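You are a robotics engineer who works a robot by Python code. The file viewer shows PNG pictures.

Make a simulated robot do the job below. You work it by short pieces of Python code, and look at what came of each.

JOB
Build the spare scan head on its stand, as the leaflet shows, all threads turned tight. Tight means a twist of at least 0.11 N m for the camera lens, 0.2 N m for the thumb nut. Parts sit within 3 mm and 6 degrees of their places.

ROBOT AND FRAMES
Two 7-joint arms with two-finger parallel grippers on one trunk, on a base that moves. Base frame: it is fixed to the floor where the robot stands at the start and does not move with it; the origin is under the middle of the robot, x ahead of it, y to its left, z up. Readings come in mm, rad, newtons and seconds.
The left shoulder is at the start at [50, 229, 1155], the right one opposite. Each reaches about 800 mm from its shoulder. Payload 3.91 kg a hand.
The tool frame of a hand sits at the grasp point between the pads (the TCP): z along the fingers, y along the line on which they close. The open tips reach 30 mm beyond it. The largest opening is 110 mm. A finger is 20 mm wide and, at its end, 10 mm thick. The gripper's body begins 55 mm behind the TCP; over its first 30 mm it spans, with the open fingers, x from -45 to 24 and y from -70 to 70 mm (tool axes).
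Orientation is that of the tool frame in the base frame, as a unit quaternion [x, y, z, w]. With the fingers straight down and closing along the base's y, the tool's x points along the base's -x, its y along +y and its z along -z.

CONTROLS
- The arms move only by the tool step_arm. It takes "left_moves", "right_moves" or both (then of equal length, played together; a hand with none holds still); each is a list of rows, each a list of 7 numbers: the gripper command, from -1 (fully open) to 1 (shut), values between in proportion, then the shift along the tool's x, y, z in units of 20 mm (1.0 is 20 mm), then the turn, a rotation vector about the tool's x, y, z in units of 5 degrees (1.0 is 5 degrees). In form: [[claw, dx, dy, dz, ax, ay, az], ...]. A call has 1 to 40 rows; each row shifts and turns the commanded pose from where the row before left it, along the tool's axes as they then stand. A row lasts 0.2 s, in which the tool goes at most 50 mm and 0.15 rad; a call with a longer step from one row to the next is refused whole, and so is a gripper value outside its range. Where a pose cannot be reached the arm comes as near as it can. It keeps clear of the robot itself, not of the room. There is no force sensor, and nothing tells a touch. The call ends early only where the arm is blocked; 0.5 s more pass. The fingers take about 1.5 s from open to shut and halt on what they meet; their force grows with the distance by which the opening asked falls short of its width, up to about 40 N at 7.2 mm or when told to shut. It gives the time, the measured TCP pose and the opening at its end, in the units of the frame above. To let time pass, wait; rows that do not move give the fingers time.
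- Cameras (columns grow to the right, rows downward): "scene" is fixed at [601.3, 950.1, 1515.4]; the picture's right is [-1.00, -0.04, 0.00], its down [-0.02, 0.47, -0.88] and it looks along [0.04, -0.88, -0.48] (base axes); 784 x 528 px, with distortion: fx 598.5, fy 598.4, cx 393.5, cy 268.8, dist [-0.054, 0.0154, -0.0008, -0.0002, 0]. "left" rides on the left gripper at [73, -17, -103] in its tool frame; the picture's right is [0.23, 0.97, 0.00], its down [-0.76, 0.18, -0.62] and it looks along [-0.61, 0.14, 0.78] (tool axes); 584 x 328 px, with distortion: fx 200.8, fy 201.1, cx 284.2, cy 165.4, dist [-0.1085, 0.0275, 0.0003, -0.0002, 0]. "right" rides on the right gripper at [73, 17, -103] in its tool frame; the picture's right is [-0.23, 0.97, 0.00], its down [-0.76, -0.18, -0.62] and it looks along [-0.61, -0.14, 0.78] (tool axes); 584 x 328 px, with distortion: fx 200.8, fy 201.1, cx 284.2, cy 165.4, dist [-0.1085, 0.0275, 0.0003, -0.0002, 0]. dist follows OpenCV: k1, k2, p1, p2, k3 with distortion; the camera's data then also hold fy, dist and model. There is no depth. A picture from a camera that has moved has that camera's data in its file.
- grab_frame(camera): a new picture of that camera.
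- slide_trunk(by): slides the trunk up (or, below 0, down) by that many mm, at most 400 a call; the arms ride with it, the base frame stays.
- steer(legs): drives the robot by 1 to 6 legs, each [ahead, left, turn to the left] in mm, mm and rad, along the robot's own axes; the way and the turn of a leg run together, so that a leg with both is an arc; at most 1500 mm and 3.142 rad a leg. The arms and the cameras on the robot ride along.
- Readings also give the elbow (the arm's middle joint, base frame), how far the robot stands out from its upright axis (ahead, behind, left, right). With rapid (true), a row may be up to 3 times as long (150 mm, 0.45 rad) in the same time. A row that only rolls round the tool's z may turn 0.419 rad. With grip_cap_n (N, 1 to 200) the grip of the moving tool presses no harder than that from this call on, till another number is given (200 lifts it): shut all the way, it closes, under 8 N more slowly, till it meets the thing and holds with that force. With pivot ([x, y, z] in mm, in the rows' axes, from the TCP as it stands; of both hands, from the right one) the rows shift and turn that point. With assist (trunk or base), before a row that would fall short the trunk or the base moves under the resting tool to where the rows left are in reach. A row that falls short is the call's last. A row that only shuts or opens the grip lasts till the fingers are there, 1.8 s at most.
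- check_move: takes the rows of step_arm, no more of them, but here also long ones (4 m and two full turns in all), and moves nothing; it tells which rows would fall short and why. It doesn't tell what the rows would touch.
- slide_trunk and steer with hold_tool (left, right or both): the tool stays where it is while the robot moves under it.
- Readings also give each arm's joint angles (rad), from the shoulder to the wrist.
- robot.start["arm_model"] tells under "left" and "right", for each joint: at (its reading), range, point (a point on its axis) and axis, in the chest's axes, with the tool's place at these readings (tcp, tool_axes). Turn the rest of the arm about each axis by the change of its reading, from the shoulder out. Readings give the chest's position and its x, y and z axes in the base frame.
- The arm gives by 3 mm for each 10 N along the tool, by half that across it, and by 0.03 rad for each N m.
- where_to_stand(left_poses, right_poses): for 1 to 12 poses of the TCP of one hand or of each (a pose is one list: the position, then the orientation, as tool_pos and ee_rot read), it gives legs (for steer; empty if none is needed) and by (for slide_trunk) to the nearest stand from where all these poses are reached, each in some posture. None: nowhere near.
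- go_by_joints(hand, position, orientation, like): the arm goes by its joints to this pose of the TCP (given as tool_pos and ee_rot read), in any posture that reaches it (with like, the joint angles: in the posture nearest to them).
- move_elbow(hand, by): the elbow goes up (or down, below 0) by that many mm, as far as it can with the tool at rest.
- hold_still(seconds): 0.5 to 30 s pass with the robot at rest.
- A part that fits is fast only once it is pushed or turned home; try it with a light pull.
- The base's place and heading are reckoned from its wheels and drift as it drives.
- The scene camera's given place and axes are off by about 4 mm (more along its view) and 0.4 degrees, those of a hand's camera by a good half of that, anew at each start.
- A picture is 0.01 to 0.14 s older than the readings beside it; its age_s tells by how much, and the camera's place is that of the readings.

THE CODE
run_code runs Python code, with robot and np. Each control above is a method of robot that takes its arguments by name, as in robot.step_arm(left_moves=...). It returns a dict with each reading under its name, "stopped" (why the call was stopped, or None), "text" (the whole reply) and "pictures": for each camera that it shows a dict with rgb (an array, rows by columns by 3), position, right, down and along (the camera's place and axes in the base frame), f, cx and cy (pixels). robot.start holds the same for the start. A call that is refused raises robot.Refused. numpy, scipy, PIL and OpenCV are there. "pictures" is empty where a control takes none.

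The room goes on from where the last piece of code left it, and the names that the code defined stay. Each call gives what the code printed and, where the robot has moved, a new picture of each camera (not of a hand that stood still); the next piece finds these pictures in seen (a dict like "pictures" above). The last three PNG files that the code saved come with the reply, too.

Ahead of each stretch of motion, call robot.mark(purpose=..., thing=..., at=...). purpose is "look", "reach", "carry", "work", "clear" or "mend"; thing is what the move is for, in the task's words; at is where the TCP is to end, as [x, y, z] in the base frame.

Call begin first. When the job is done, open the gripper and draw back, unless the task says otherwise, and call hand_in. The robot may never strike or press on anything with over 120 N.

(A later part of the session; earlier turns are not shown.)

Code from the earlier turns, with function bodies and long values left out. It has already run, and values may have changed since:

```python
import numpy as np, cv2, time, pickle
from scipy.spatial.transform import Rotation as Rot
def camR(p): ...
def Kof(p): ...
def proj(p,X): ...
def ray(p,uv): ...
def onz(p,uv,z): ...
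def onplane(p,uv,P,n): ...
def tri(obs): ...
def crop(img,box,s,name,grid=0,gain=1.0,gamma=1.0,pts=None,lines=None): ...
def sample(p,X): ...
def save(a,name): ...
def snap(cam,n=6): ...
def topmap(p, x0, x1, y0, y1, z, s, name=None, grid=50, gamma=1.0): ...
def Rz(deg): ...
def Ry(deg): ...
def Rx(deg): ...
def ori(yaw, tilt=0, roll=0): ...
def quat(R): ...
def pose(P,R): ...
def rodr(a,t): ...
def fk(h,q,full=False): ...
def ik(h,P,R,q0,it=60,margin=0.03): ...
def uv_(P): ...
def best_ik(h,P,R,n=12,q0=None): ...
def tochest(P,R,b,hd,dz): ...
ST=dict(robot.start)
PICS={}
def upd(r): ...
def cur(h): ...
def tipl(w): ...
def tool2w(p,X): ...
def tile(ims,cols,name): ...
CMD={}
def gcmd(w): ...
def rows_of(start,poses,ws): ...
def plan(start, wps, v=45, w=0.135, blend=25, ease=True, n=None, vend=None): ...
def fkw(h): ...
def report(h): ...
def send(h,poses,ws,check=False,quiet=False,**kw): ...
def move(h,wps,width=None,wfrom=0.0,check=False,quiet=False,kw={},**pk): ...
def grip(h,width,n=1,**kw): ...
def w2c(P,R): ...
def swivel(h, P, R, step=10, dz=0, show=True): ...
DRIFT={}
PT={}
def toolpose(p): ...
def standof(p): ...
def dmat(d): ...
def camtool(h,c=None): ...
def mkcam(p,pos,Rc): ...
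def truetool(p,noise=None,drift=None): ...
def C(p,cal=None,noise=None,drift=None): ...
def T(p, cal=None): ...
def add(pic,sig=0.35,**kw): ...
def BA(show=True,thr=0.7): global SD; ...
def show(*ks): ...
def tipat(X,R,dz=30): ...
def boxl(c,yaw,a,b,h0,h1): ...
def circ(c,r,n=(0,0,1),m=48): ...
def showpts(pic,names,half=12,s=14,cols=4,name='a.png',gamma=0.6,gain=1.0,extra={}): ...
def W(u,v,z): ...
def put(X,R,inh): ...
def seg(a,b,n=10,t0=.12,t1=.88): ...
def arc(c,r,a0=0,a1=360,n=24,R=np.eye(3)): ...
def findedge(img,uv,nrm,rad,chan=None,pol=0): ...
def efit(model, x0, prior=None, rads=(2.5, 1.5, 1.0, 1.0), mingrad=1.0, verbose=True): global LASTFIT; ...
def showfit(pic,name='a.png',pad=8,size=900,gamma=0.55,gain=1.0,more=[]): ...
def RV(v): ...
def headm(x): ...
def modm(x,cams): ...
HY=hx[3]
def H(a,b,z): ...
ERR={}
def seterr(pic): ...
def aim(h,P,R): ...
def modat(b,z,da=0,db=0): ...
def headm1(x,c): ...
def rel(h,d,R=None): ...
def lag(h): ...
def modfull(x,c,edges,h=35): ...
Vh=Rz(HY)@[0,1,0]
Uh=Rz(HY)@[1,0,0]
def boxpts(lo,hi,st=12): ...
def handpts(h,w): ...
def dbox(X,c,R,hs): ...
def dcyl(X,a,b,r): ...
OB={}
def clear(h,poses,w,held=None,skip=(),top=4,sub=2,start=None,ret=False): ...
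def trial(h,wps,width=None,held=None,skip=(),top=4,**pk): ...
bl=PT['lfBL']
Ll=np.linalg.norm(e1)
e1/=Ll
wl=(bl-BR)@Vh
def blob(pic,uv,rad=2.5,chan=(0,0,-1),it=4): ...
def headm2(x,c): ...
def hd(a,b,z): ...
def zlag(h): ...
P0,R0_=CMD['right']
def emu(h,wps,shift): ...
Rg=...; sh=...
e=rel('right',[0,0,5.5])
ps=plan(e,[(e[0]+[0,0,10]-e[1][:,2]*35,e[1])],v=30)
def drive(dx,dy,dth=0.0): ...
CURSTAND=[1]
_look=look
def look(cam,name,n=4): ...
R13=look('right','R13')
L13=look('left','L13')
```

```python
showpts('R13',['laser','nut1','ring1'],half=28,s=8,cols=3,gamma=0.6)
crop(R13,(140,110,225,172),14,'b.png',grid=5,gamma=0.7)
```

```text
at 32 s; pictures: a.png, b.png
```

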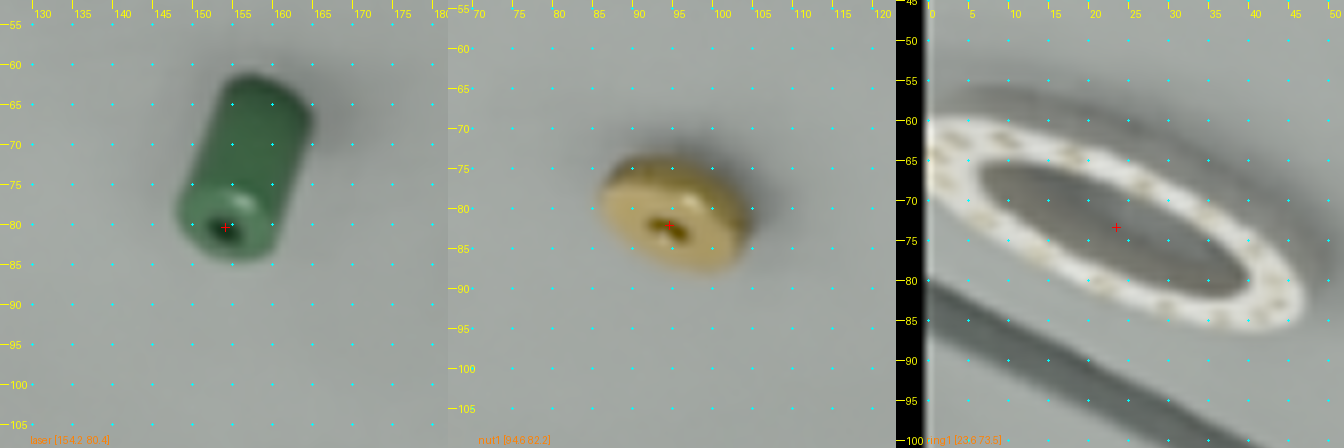

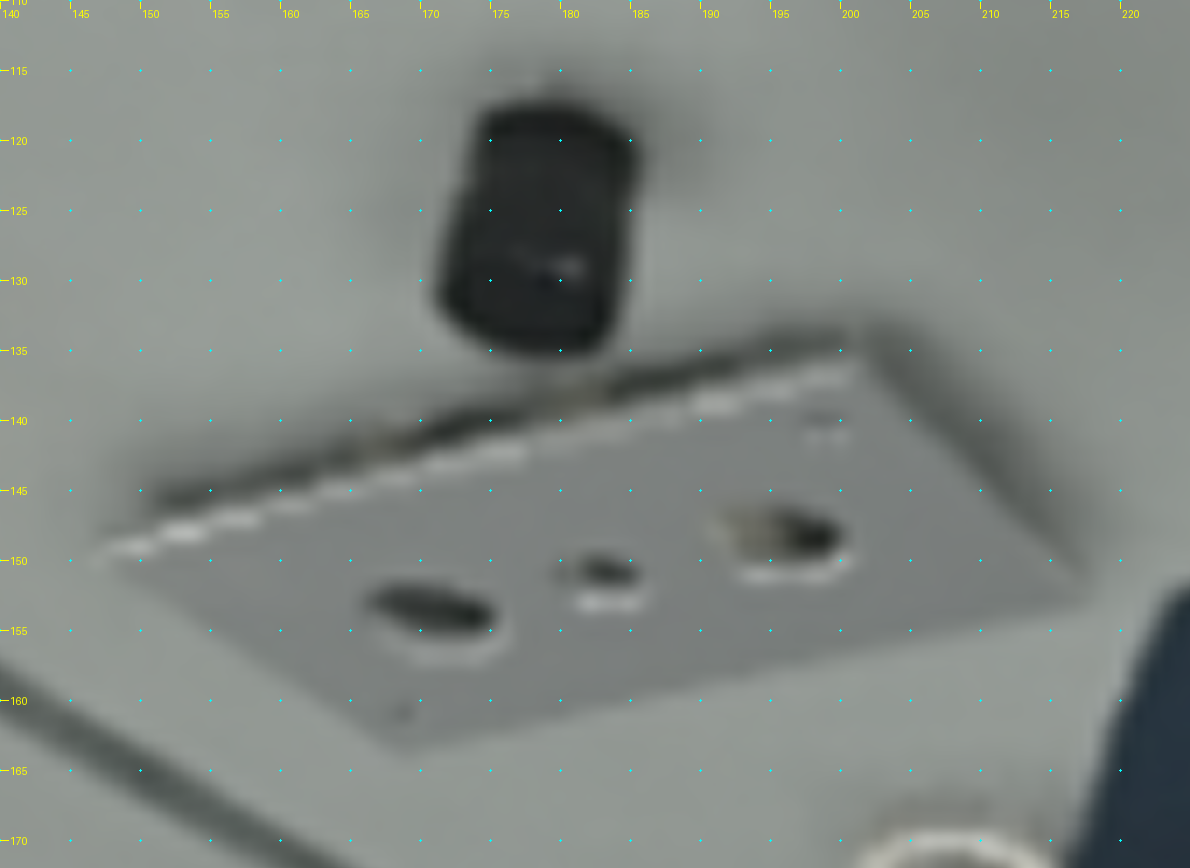

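```python
add('R13',laser=(154.2,80.7),nut1=(94.6,82.7),ring1=(23.3,73.8),ring2=(208,172.5),studL=(387.6,155.8),plate=(183.2,151.6))
add('R5',sig=.5,laser=(40,19.6))
BA(); show('laser','nut1','ring1','plate','hole')
HC=PT['hole'].copy()
def errfromdrift(h):
    d=DRIFT.get(CURSTAND[0],np.zeros(3)); return d
def aim(h,P,R):
    # true (first-stand) frame -> command
    d=DRIFT.get(CURSTAND[0],np.zeros(3)); A,t=dmat(d); c=np.array([700.,-75,0]); e,E=ERR.get(h,(np.zeros(3),np.eye(3)))
    return (A.T@(np.array(P,float)-c-t)+c-e, E.T@A.T@R)
def unaim(h,P,R):
    d=DRIFT.get(CURSTAND[0],np.zeros(3)); A,t=dmat(d); c=np.array([700.,-75,0]); e,E=ERR.get(h,(np.zeros(3),np.eye(3)))
    return (A@(P+e-c)+c+t, A@E@R)
def seterr(pic,k=1.0):
    p=PICS[pic]; h=p['cam']; P,R=truetool(p,drift=np.zeros(3)); e,E=ERR.get(h,(np.zeros(3),np.eye(3)))
    ERR[h]=(e*(1-k)+k*(P-CMD[h][0]),Rot.from_rotvec((1-k)*Rot.from_matrix(E).as_rotvec()+k*Rot.from_matrix(R@CMD[h][1].T).as_rotvec()).as_matrix())
ERR['right']=(np.zeros(3),np.eye(3)); ERR['left']=(np.zeros(3),np.eye(3))
OB['mod1']=lambda X:np.minimum(dbox(X,H(0,40,10),Rz(HY),np.array([14.5,14.5,10])),dbox(X,H(0,-40,10),Rz(HY),np.array([14.5,14.5,10])))
Rg=ori(HY-90); g=aim('right',*tipat(PT['laser']-[0,0,11],Rg))
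wps=[([525,-230,1020],ori(-85,6)),(g[0]+[0,0,50],g[1]),g]
if trial('right',wps,width=36,blend=18):
    r=move('right',wps,width=36,blend=18)
    R14=look('right','R14'); c=C('R14')
    crop(R14,(240,80,330,170),12,'a.png',grid=5,gamma=0.6,lines=[proj(c,arc(PT['laser'],10,0,359)),proj(c,arc(PT['laser']-[0,0,38],10,0,359))]+[proj(T('R14'),l) for l in tipl(R14['w'])])
```

```text
cost 50.00540360808019 n 182
right [ 0.3   0.69  0.13 -0.13 -0.1  -0.03] +- [0.38 0.32 0.61 0.06 0.08 0.07]
left [-1.03  1.32  2.23  0.04 -0.06 -0.12] +- [0.54 0.43 0.67 0.11 0.14 0.12]
scene [-10.98   1.39   2.48  -0.14  -0.05   0.55] +- [1.71 3.03 2.23 0.08 0.1  0.08]
drift {0: array([-1.84,  6.43,  0.87]), 2: array([-0.11, -0.27, -0.02])}
L0 [ 0.04 -0.02  0.03 -0.   -0.    0.01] rms 0.20 []
R0 [-0.04  0.02  0.02 -0.   -0.   -0.  ] rms 0.16 []
R1 [ 0.03 -0.04  0.08  0.   -0.01 -0.02] rms 0.19 []
R10 [ 0.03  0.18 -0.25  0.04  0.01  0.02] rms 0.33 [('cap', [0.1, -1.0])]
R13 [-0.   -0.   -0.15  0.01 -0.01 -0.  ] rms 0.15 []
R2 [-0.43  0.14 -0.51 -0.01  0.04  0.01] rms 0.17 []
R3 [ 0.23 -0.35  0.66  0.01 -0.03 -0.01] rms 0.14 []
R5 [ 0.14 -0.14  0.25 -0.09 -0.01  0.01] rms 0.17 []
R8 [-0.01  0.16 -0.07  0.   -0.   -0.  ] rms 0.07 []
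S0  rms 0.24 [('m1bNR', [0.1, -1.0])]
laser [ 520.08 -281.97  877.62] uv [584.38 -92.19] sd [0.59 0.83 0.96]
nut1 [ 464.13 -390.86  852.69] uv [ 567.98 -213.51] sd [0.78 1.52 1.16]
ring1 [ 393.78 -460.68  850.56] uv [ 524.97 -302.81] sd [0.79 1.28 0.58]
plate [ 703.82 -468.56  856.02] uv [ 819.86 -206.75] sd [0.89 1.37 1.44]
hole [ 693.76  -73.89 1026.61] uv [678.64 161.93] sd [0.59 0.43 0.63]
clearance: [('table', (28.6, 15, 'tip')), ('head', (62.6, 5, 'tip')), ('mod1', (94.0, 12, 'camera')), ('studs', (104.5, 13, 'camera'))]
15 rows: every row is in reach
right t=35.4 P=[ 518.6 -282.   895.1] err=[-1.65 -0.25 -1.52] rot_err(deg,tool)=[ 0.16 -0.03 -0.06] fk-cmd=[-0.34 -0.75 -1.34] w=36.3 q=[ 1.82  1.42 -2.11  2.24 -1.72  1.32 -0.04] elbow=[391.8, -544.3, 1160.9] chest=[98.5, -88.3, 1157.1] stopped=None
at 35 s; pictures: scene, right, a.png
```

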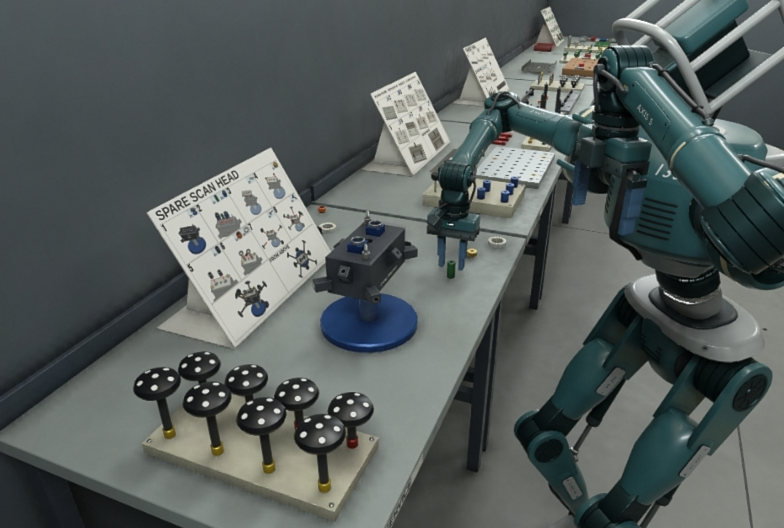

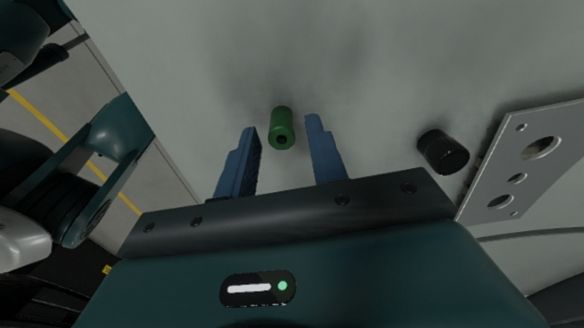

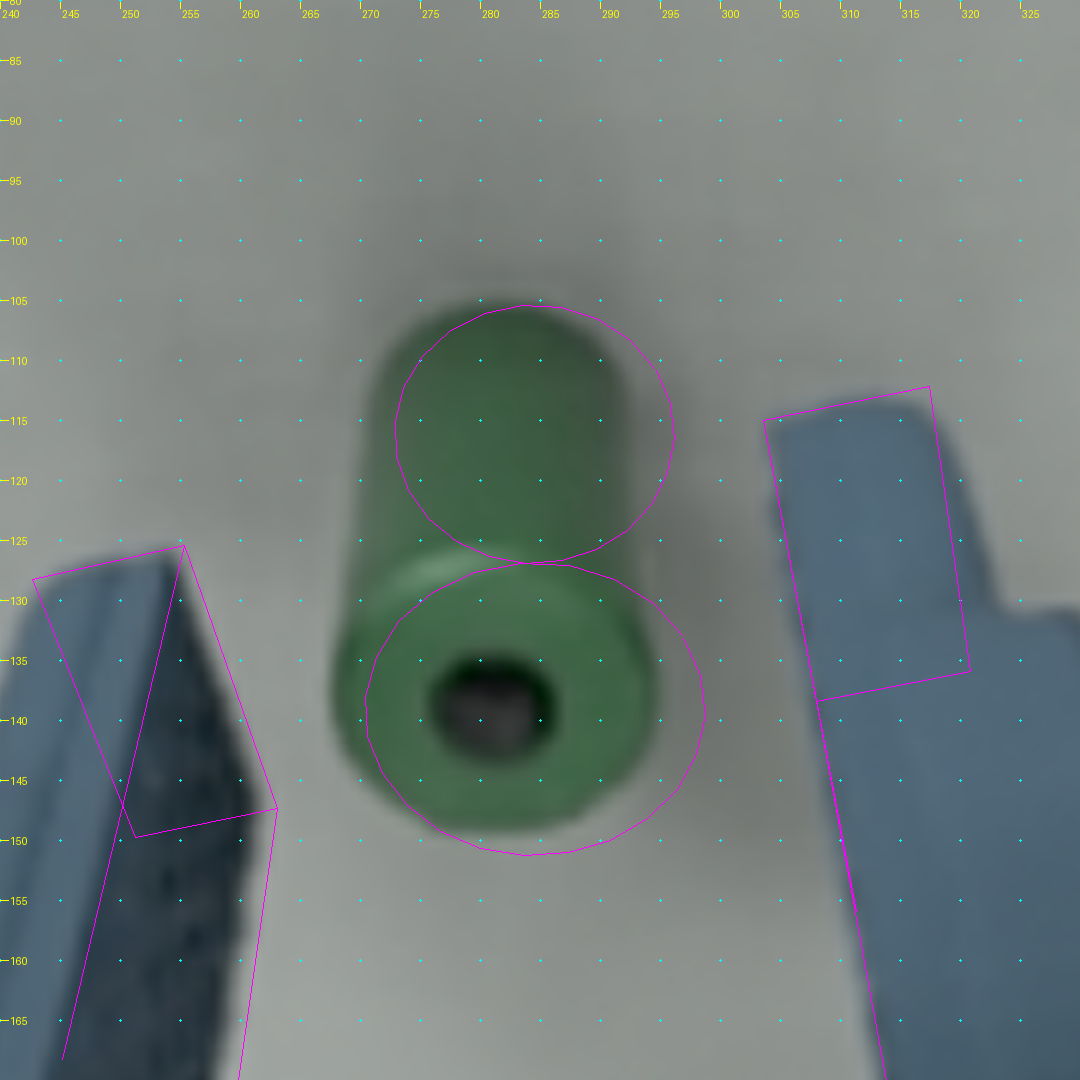

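```python
def cylsil(c,a,b,r,t0=.1,t1=.9,n=8):
    # the two silhouette lines of a cylinder a->b
    a=np.array(a,float);b=np.array(b,float); d=(b-a)/np.linalg.norm(b-a); e=np.asarray(c['position'])-a; e=e-d*(e@d); D=np.linalg.norm(e); e/=D; s=np.cross(d,e)
    ca=r/D; sa=np.sqrt(1-ca*ca); return [(c,seg(a+r*(ca*e+k*sa*s),b+r*(ca*e+k*sa*s),n,t0,t1)) for k in(-1,1)]
def facing(c,o,ax):
    # frame whose z is ax and whose x points to the camera
    ax=np.array(ax,float)/np.linalg.norm(ax); e=np.asarray(c['position'])-o; e=e-ax*(e@ax); e/=np.linalg.norm(e); return np.c_[e,np.cross(ax,e),ax]
def cylm(c,o,ax,r,h,near=70,far=70,sil=(.1,.9)):
    o=np.array(o,float); F=facing(c,o,ax); t=o+F[:,2]*h
    out=cylsil(c,o,t,r,*sil)+[(c,arc(o,r,-near,near,12,F))]
    if far: out.append((c,arc(t,r,180-far,180+far,12,F)))
    return out
t=T('R14'); c=C('R14'); up=c['R'].T@[0,0,1]; zb=(c['R'].T@(np.array([520,-282,839.6])-c['P']))
xl=efit(lambda x:cylm(t,x[:3],up,x[3],x[4]),np.r_[zb+[0,-2,0],9.5,38],prior=[3,3,.4,.5,1],rads=(3,1.5,1,1)); showfit('R14','a.png',size=600)
```

```text
fit [ 1.97 -0.42 55.66  9.36 38.39] sd [0.22 0.08 0.4  0.08 0.35]
  per-curve mean/rms/used [(0.2, 0.33, 8), (0.06, 0.1, 8), (0.01, 0.17, 12), (0.05, 0.25, 12)]
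at 35 s; pictures: a.png
```

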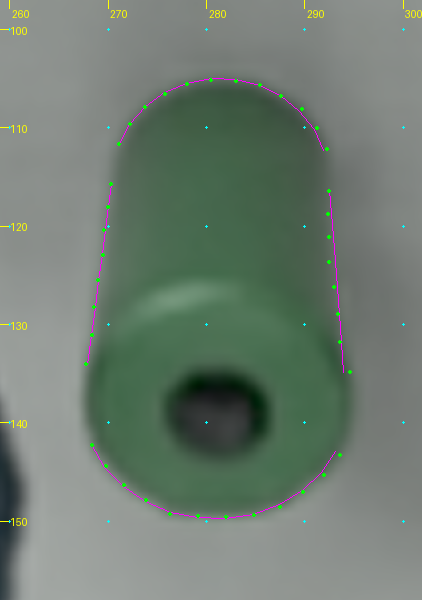

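```python
r=grip('right',0)
R15=look('right','R15'); t=T('R15')
xl=efit(lambda x:cylm(t,x[:3],RV([x[5],x[6],0])@up,x[3],x[4],sil=(.1,.55),far=40),np.r_[xl,0,0],prior=[1,1,.2,.1,.3,1,1]); a=showfit('R15',None,size=500,pad=15)
lP=xl[:3]; lup=up
seterr('R15',0.6); print(ERR['right'][0])
held=np.concatenate([arc(lP+up*z,9.5,n=12) for z in(0,10,20)])
Rt=ori(HY-90)
def at(X,R,inh,h='right'): return aim(h,np.array(X,float)-R@inh,R)
hv=at(H(0,0,24),Rt,lP); P0,R0_=CMD['right']
wps=[(P0+[0,0,70],R0_),([590,-200,1110],Rt),(hv[0]+hd(-25,-10,25),hv[1]),hv]
if trial('right',wps,held=held,blend=18):
    robot.mark(purpose='carry',thing='laser module',at=list(at(H(0,0,-22),Rt,lP)[0]))
    r=move('right',wps,blend=18)
    R16=look('right','R16'); c=C('R16')
    b=crop(R16,(230,40,340,170),8,None,grid=10,gamma=0.5,lines=[proj(c,arc(H(0,0,0),10.2,0,359))]+[proj(c,arc(H(0,s*40,20.2),13.5,0,359)) for s in(-1,1)])
    tile([a,b],2,'a.png')
```

```text
right t=36.2 P=[ 518.6 -281.9  895.3] err=[-1.65 -0.15 -1.32] rot_err(deg,tool)=[ 0.16 -0.03 -0.06] fk-cmd=[-0.44 -0.65 -1.34] w=18.4 q=[ 1.82  1.42 -2.11  2.24 -1.72  1.32 -0.04] elbow=[391.8, -544.3, 1160.9] chest=[98.4, -88.2, 1157.1] stopped=None
fit [ 2.31 -0.48 55.68  9.06 38.42 -0.26  0.65] sd [0.17 0.12 0.2  0.07 0.29 0.44 0.5 ]
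  per-curve mean/rms/used [(0.22, 0.14, 8), (0.09, 0.08, 8), (-0.01, 0.34, 12), (-0.01, 0.27, 12)]
[-1.09  0.17 -0.67]
clearance: [('table', (13.9, 1, 'held')), ('mod1', (16.2, 11, 'held')), ('head', (24.7, 11, 'held')), ('studs', (51.6, 9, 'held'))]
11 rows: every row is in reach
right t=38.9 P=[ 694.1  -75.5 1106.7] err=[-0.56  0.63 -0.25] rot_err(deg,tool)=[ 0.06 -0.15 -0.02] fk-cmd=[-0.61 -0.31  0.27] w=18.4 q=[ 2.    0.5  -1.86  1.17 -1.2   1.65 -0.25] elbow=[514.7, -312.7, 1265.5] chest=[97.4, -88.4, 1155.5] stopped=None
at 39 s; pictures: scene, right, a.png
```

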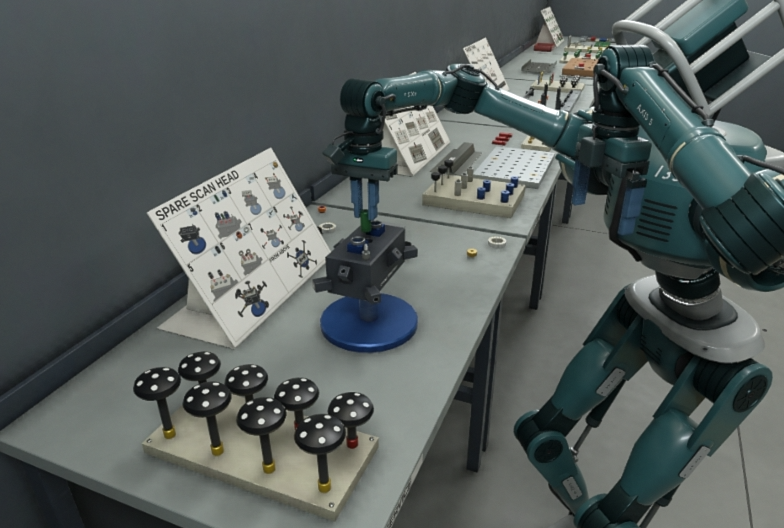

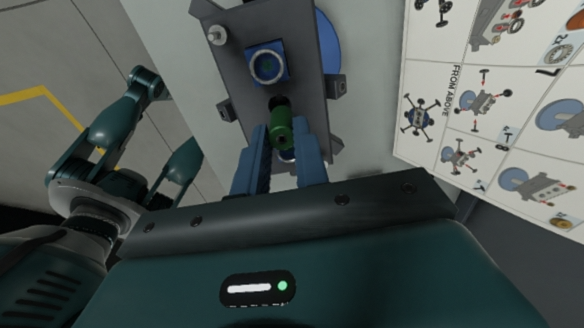

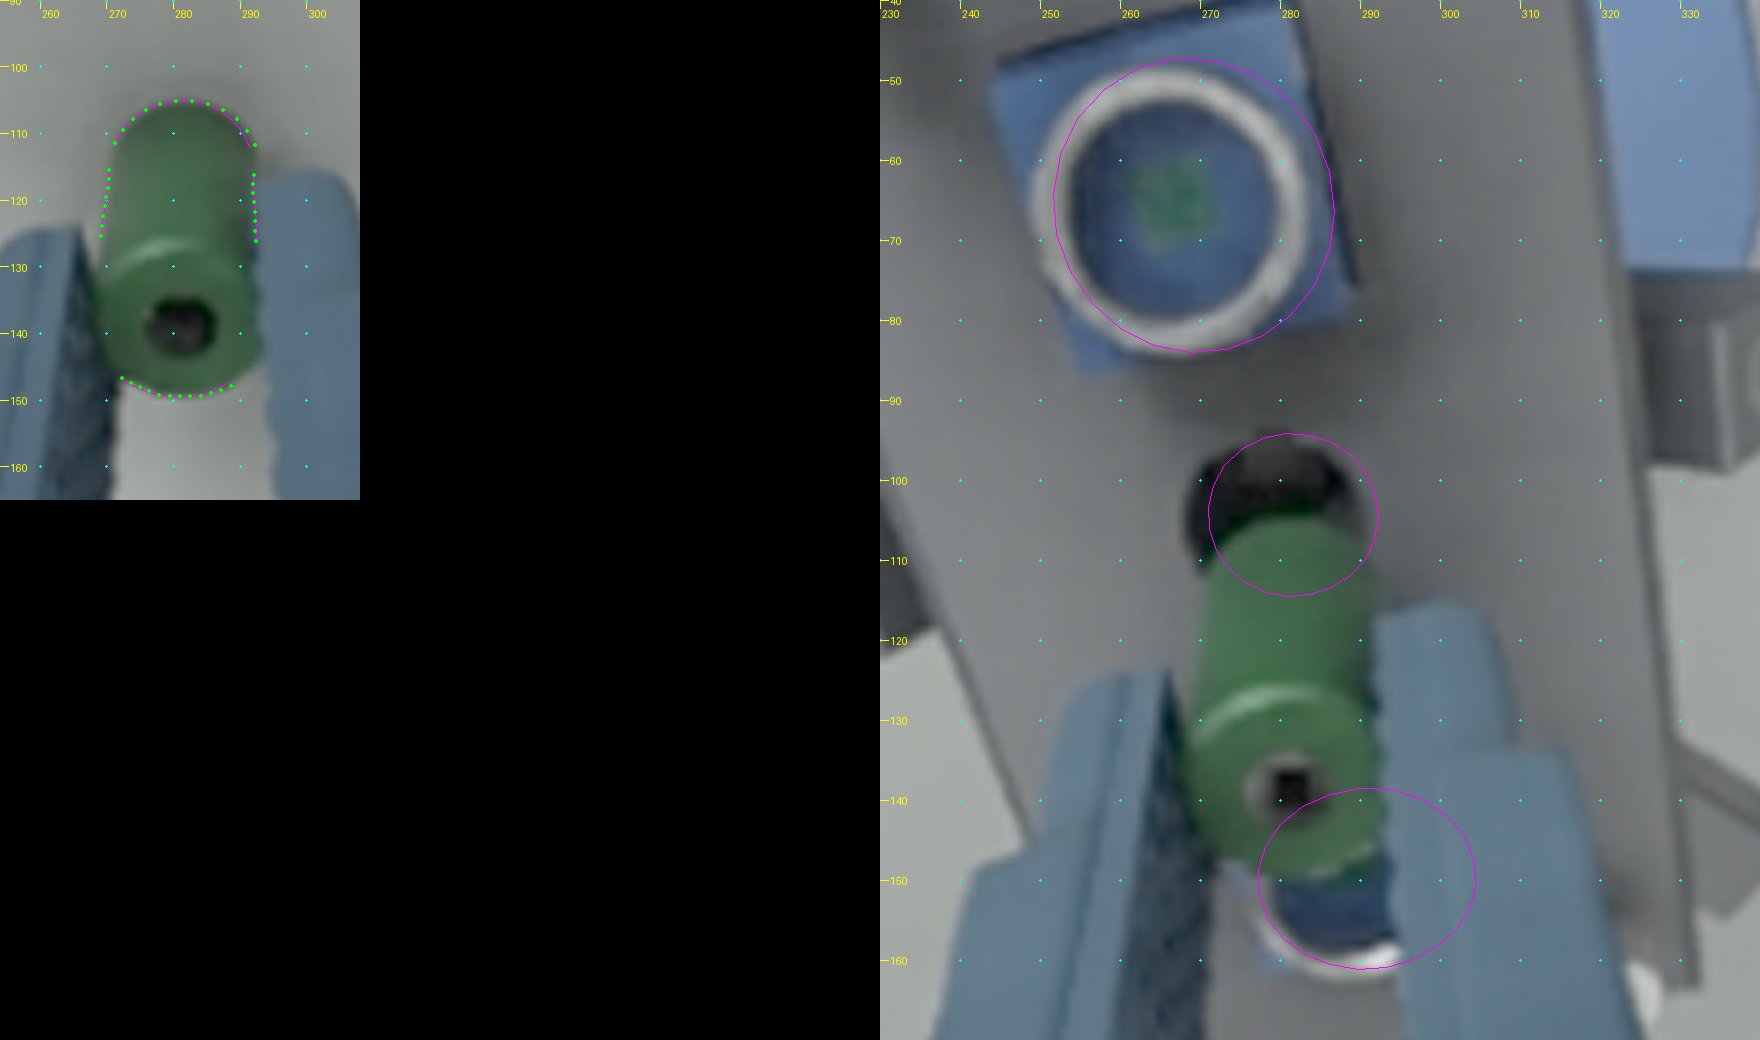

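```python
add('R14',laser=(281.1,139.0))
crop(R16,(195,0,360,130),8,'a.png',grid=10,gamma=0.5,pts=proj(C('R16'),np.array([PT[k] for k in('studL','hole','sockN','p2a','p2b','p2c','p2d')])))
def leafview(pic,name,s=3.2):
    c=C(pic); e2=-Vh; a=np.arange(0,wl*s)/s; b=Ll-np.arange(0,Ll*s)/s; A,B=np.meshgrid(a,b)
    X=bl+A[...,None]*e2+B[...,None]*e1; save(np.clip(sample(c,X)*1.15,0,255),name)
leafview('R16','b.png')
```

```text
at 39 s; pictures: a.png, b.png
```

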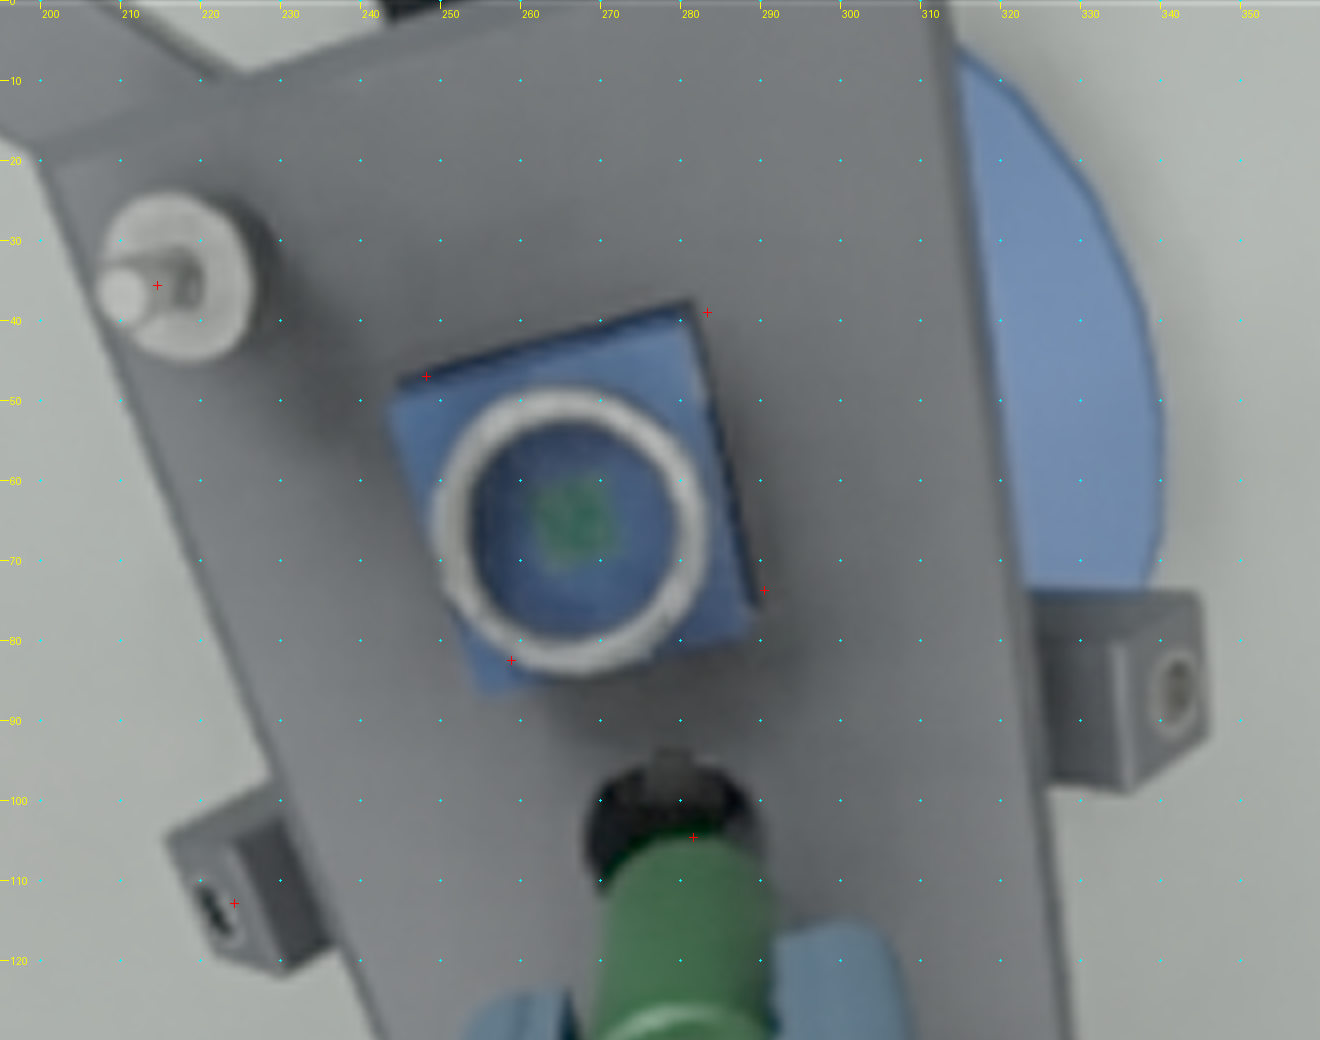

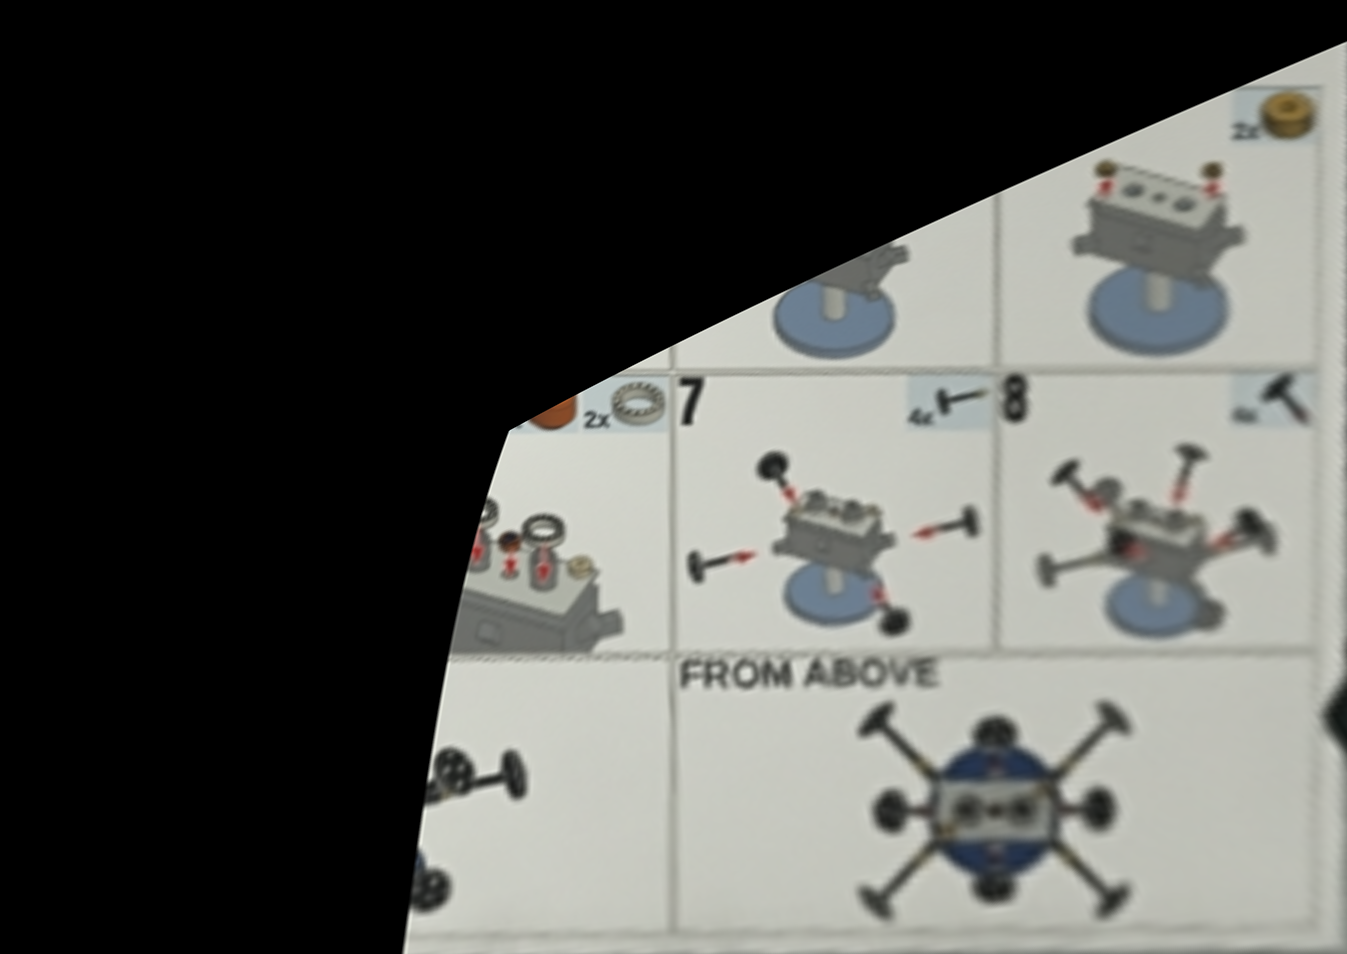

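```python
add('R16',studL=(210.1,36.8),sockN=(221.8,114),p2b=(244.3,47.3),p2c=(281.7,37.2),p2d=(290,76.3),hole=(278.7,105.3),sockF=(342.2,86.2))
add('R14',plate=(517,179),sig=.6)
BA(); show('hole','studL','studR','laser','plate','p2b','p2c'); HC=PT['hole'].copy()
c=C('R16'); t=T('R16')
def m(x):
    o=np.r_[x[:2],HC[2]]; F=facing(c,o,[0,0,1])
    return [(c,arc(o,x[2],25,115,10,F)),(c,arc(o,x[2],-105,-25,10,F))]
xh=efit(m,np.r_[HC[:2],10.2],prior=[1,1,.2]); a=showfit('R16',None,size=500,pad=10)
xl=efit(lambda x:cylm(t,x[:3],up,x[3],x[4],sil=(.1,.5),far=40),np.r_[lP,9.4,38.4],prior=[1,1,.2,.1,.3]); b=showfit('R16',None,size=500,pad=10); tile([a,b],2,'a.png')
lP=xl[:3]; o=Rz(-HY)@(c['P']+c['R']@lP-np.r_[xh[:2],HC[2]]); print(o)
```

```text
cost 66.63779296506608 n 198
right [ 0.43  0.92 -0.18 -0.15 -0.12 -0.01] +- [0.35 0.3  0.54 0.05 0.07 0.06]
left [-1.02  1.31  2.24  0.04 -0.07 -0.12] +- [0.54 0.43 0.67 0.11 0.14 0.12]
scene [-11.87   0.08   4.28  -0.06  -0.09   0.57] +- [1.57 2.91 2.13 0.07 0.1  0.07]
drift {0: array([-0.75,  6.69,  0.79]), 2: array([ 1.47, -1.07, -0.12])}
L0 [ 0.04 -0.02  0.03 -0.   -0.    0.01] rms 0.21 []
R0 [-0.05  0.03  0.02 -0.    0.    0.  ] rms 0.16 []
R1 [ 0.1   0.1   0.15  0.01 -0.03 -0.03] rms 0.26 [('p2d', [-1.2, 0.3])]
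R10 [ 0.14  0.14 -0.14  0.04  0.    0.02] rms 0.33 [('cap', [0.1, -1.0])]
R13 [-0.25  0.31 -0.21  0.02  0.01 -0.  ] rms 0.20 []
R14 [ 0.16 -0.19  0.07 -0.   -0.    0.  ] rms 0.09 []
R16 [ 0.08 -0.11 -0.34 -0.   -0.   -0.01] rms 0.22 []
R2 [-0.42  0.11 -0.49 -0.01  0.04  0.01] rms 0.17 []
R3 [ 0.28 -0.37  0.62  0.01 -0.03 -0.01] rms 0.14 []
R5 [ 0.02 -0.27  0.43 -0.09 -0.    0.02] rms 0.19 []
R8 [-0.12  0.24 -0.06  0.    0.   -0.  ] rms 0.06 []
S0  rms 0.30 [('m1bNR', [0.1, -1.0]), ('p2c', [-1.1, 0.3])]
hole [ 693.37  -73.54 1027.42] uv [678.15 162.13] sd [0.48 0.4  0.55]
studL [ 688.08    2.34 1056.65] uv [647.83 231.9 ] sd [0.53 0.46 0.56]
studR [ 698.78 -150.24 1056.63] uv [708.85  91.64] sd [0.53 0.62 0.56]
laser [ 520.26 -280.59  878.85] uv [584.08 -90.83] sd [0.53 0.64 0.8 ]
plate [ 703.7  -467.78  856.61] uv [ 819.49 -206.05] sd [0.84 1.27 1.13]
p2b [ 697.14  -16.37 1027.44] uv [662.62 217.28] sd [0.54 0.45 0.56]
p2c [ 726.48  -26.54 1027.42] uv [693.67 217.48] sd [0.57 0.49 0.56]
fit [693.24 -74.4   11.03] sd [0.11 0.17 0.1 ]
  per-curve mean/rms/used [(0.01, 0.23, 10), (-0.01, 0.11, 9)]
fit [ 2.63 -0.17 55.68  8.89 40.76] sd [0.17 0.07 0.2  0.07 0.36]
  per-curve mean/rms/used [(0.11, 0.17, 8), (-0.02, 0.1, 8), (0.19, 0.36, 12), (0.06, 0.37, 10)]
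[ 2.55  1.19 23.63]
at 39 s; pictures: a.png
```

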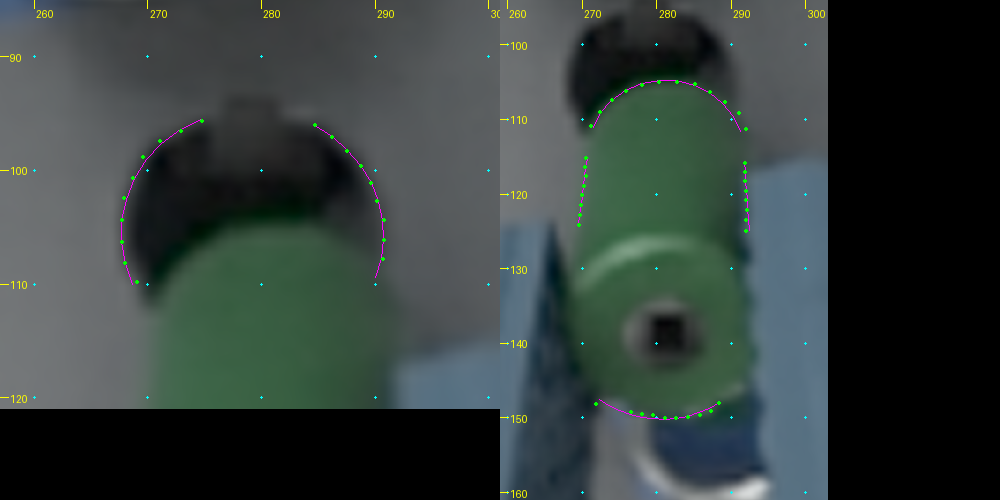

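```python
for d in(15,20,25,30,40): print(d,proj(c,H(0,-10,-d)))
z0=zlag('right'); p0,R_=CMD['right']
ps=plan(CMD['right'],[(p0+hd(-2.3,-0.7,-14),R_),(p0+hd(-2.3,-0.7,-29.5),R_)],v=8,blend=3)
r=send('right',ps,[0]*len(ps)); print(zlag('right')-z0)
if (zlag('right')-z0)[2]<2.2:
    r=move('right',[rel('right',[0,0,-19])],v=6); print(zlag('right')-z0)
R17=look('right','R17'); c=C('R17')
print('laser bottom in head frame',Rz(-HY)@(c['P']+c['R']@lP-HC))
crop(R17,(230,60,340,180),8,'a.png',grid=10,gamma=0.5)
```

```text
15 [281.45 108.6 ]
20 [281.49 106.74]
25 [281.54 104.95]
30 [281.58 103.22]
40 [281.65  99.97]
right t=40.2 P=[ 692.2  -74.4 1078.2] err=[-0.06  1.64  0.75] rot_err(deg,tool)=[0.14 0.33 0.08] fk-cmd=[0.15 0.5  1.45] w=18.4 q=[ 1.96  0.53 -1.87  1.22 -1.23  1.59 -0.22] elbow=[521.8, -319.9, 1255.8] chest=[97.2, -88.1, 1155.5] stopped=None
[0.63 0.91 1.09]
right t=41.4 P=[ 692.   -75.6 1060.3] err=[-0.26  0.44  1.85] rot_err(deg,tool)=[0.14 0.33 0.08] fk-cmd=[-0.45  1.49  2.17] w=18.4 q=[ 1.93  0.53 -1.87  1.24 -1.24  1.56 -0.21] elbow=[521.3, -321.7, 1245.4] chest=[97.3, -88.1, 1155.6] stopped=None
[0.23 0.81 2.  ]
laser bottom in head frame [  0.82   1.2  -23.46]
at 41 s; pictures: scene, right, a.png
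```

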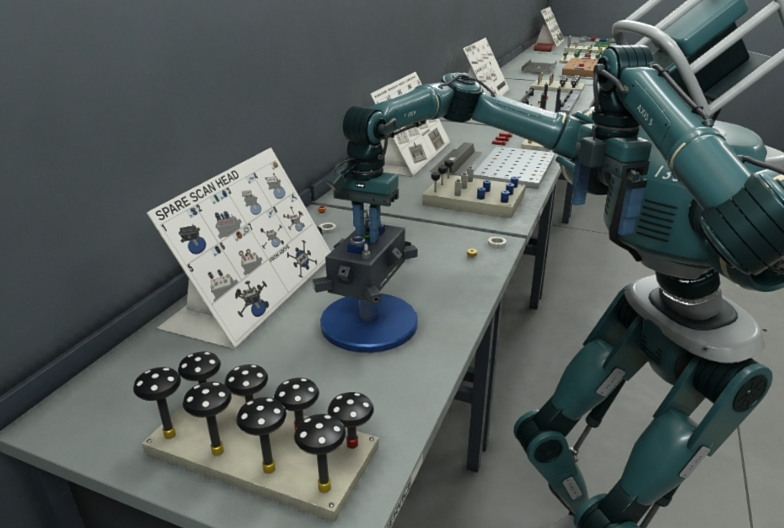

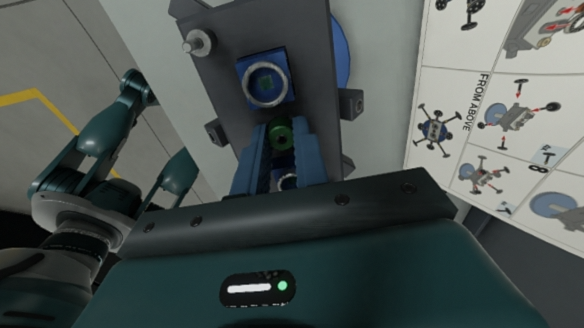

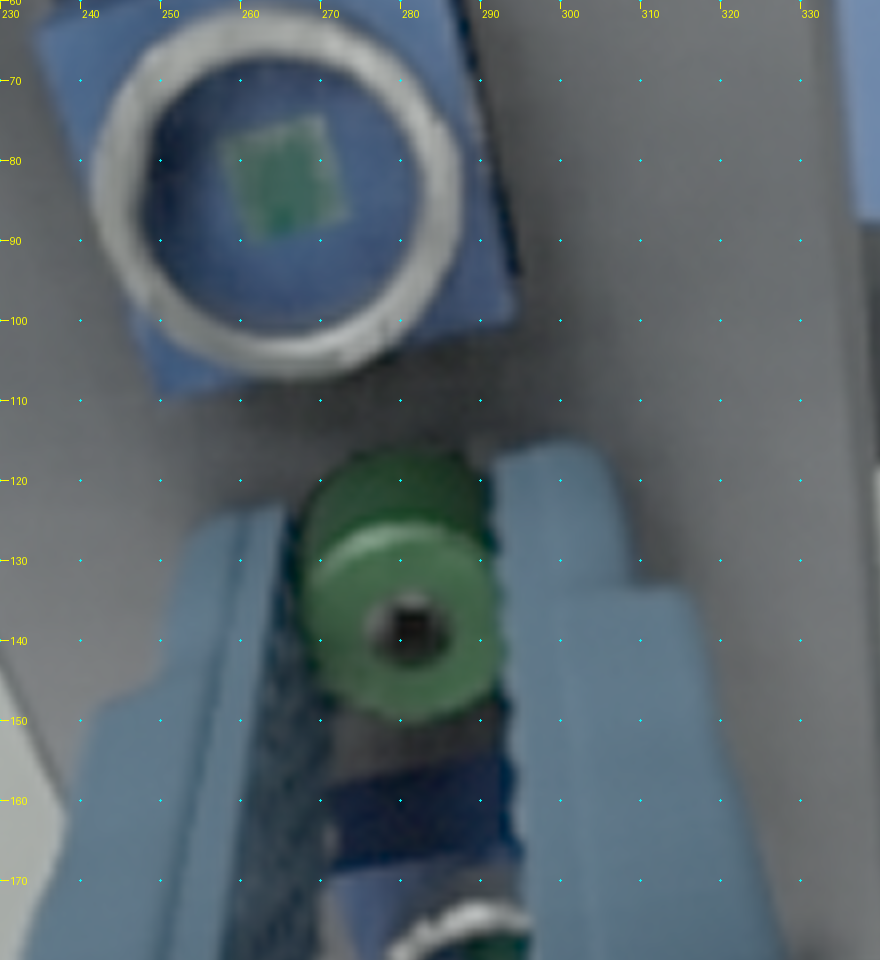

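```python
r=move('right',[rel('right',[0,0,-4.5])],v=3,ease=False); print(zlag('right')-z0)
R18=look('right','R18'); c=C('R18'); S18=look('scene','S18')
print('laser bottom in head frame',Rz(-HY)@(c['P']+c['R']@lP-HC))
a=crop(R18,(250,100,320,170),9,None,grid=10,gamma=0.5); b=crop(S18,(340,210,400,270),10.5,None,grid=10,gamma=0.6); tile([a,b],2,'a.png')
```

```text
right t=42.0 P=[ 692.   -75.6 1060.3] err=[-0.26  0.44  6.35] rot_err(deg,tool)=[0.14 0.33 0.14] fk-cmd=[0.43 0.52 5.47] w=18.4 q=[ 1.93  0.53 -1.87  1.24 -1.25  1.56 -0.21] elbow=[521.3, -321.7, 1245.4] chest=[97.7, -88.7, 1154.9] stopped=None
[0.67 0.32 5.9 ]
laser bottom in head frame [  0.81   1.22 -23.44]
at 42 s; pictures: scene, a.png
```

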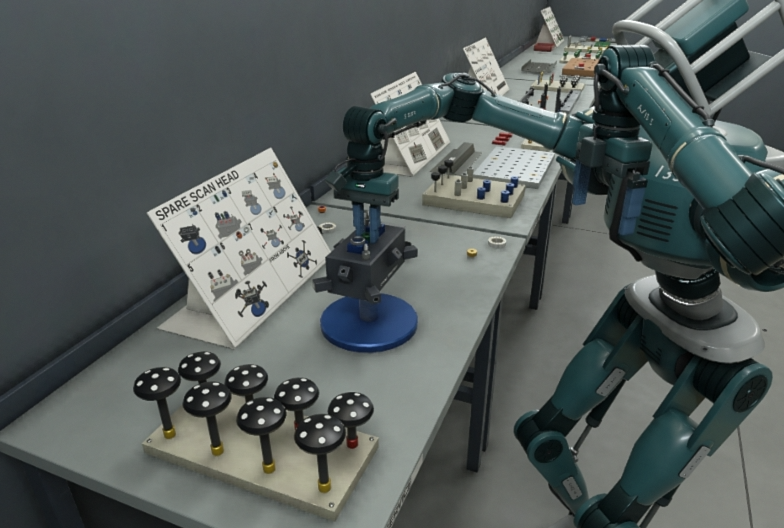

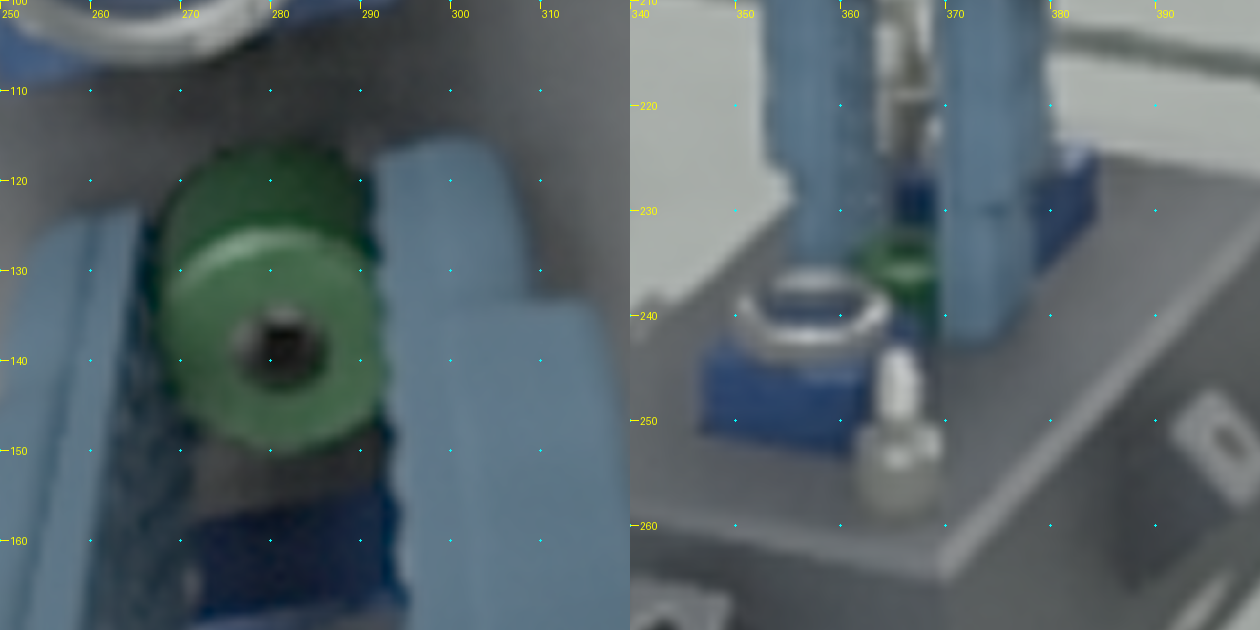

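```python
crop(R14,(440,85,584,235),8,'a.png',grid=10,gamma=0.8)
a=topmap(C('R1'),630,790,-580,-360,856.6,3.1,None,grid=20); b=topmap(C('R10'),630,790,-580,-360,856.6,3.1,None,grid=20); d=topmap(C('R14'),630,790,-580,-360,856.6,3.1,None,grid=20); e=topmap(C('R13'),630,790,-580,-360,856.6,3.1,None,grid=20)
tile([a,b,d,e],2,'b.png')
```

```text
at 42 s; pictures: a.png, b.png
```

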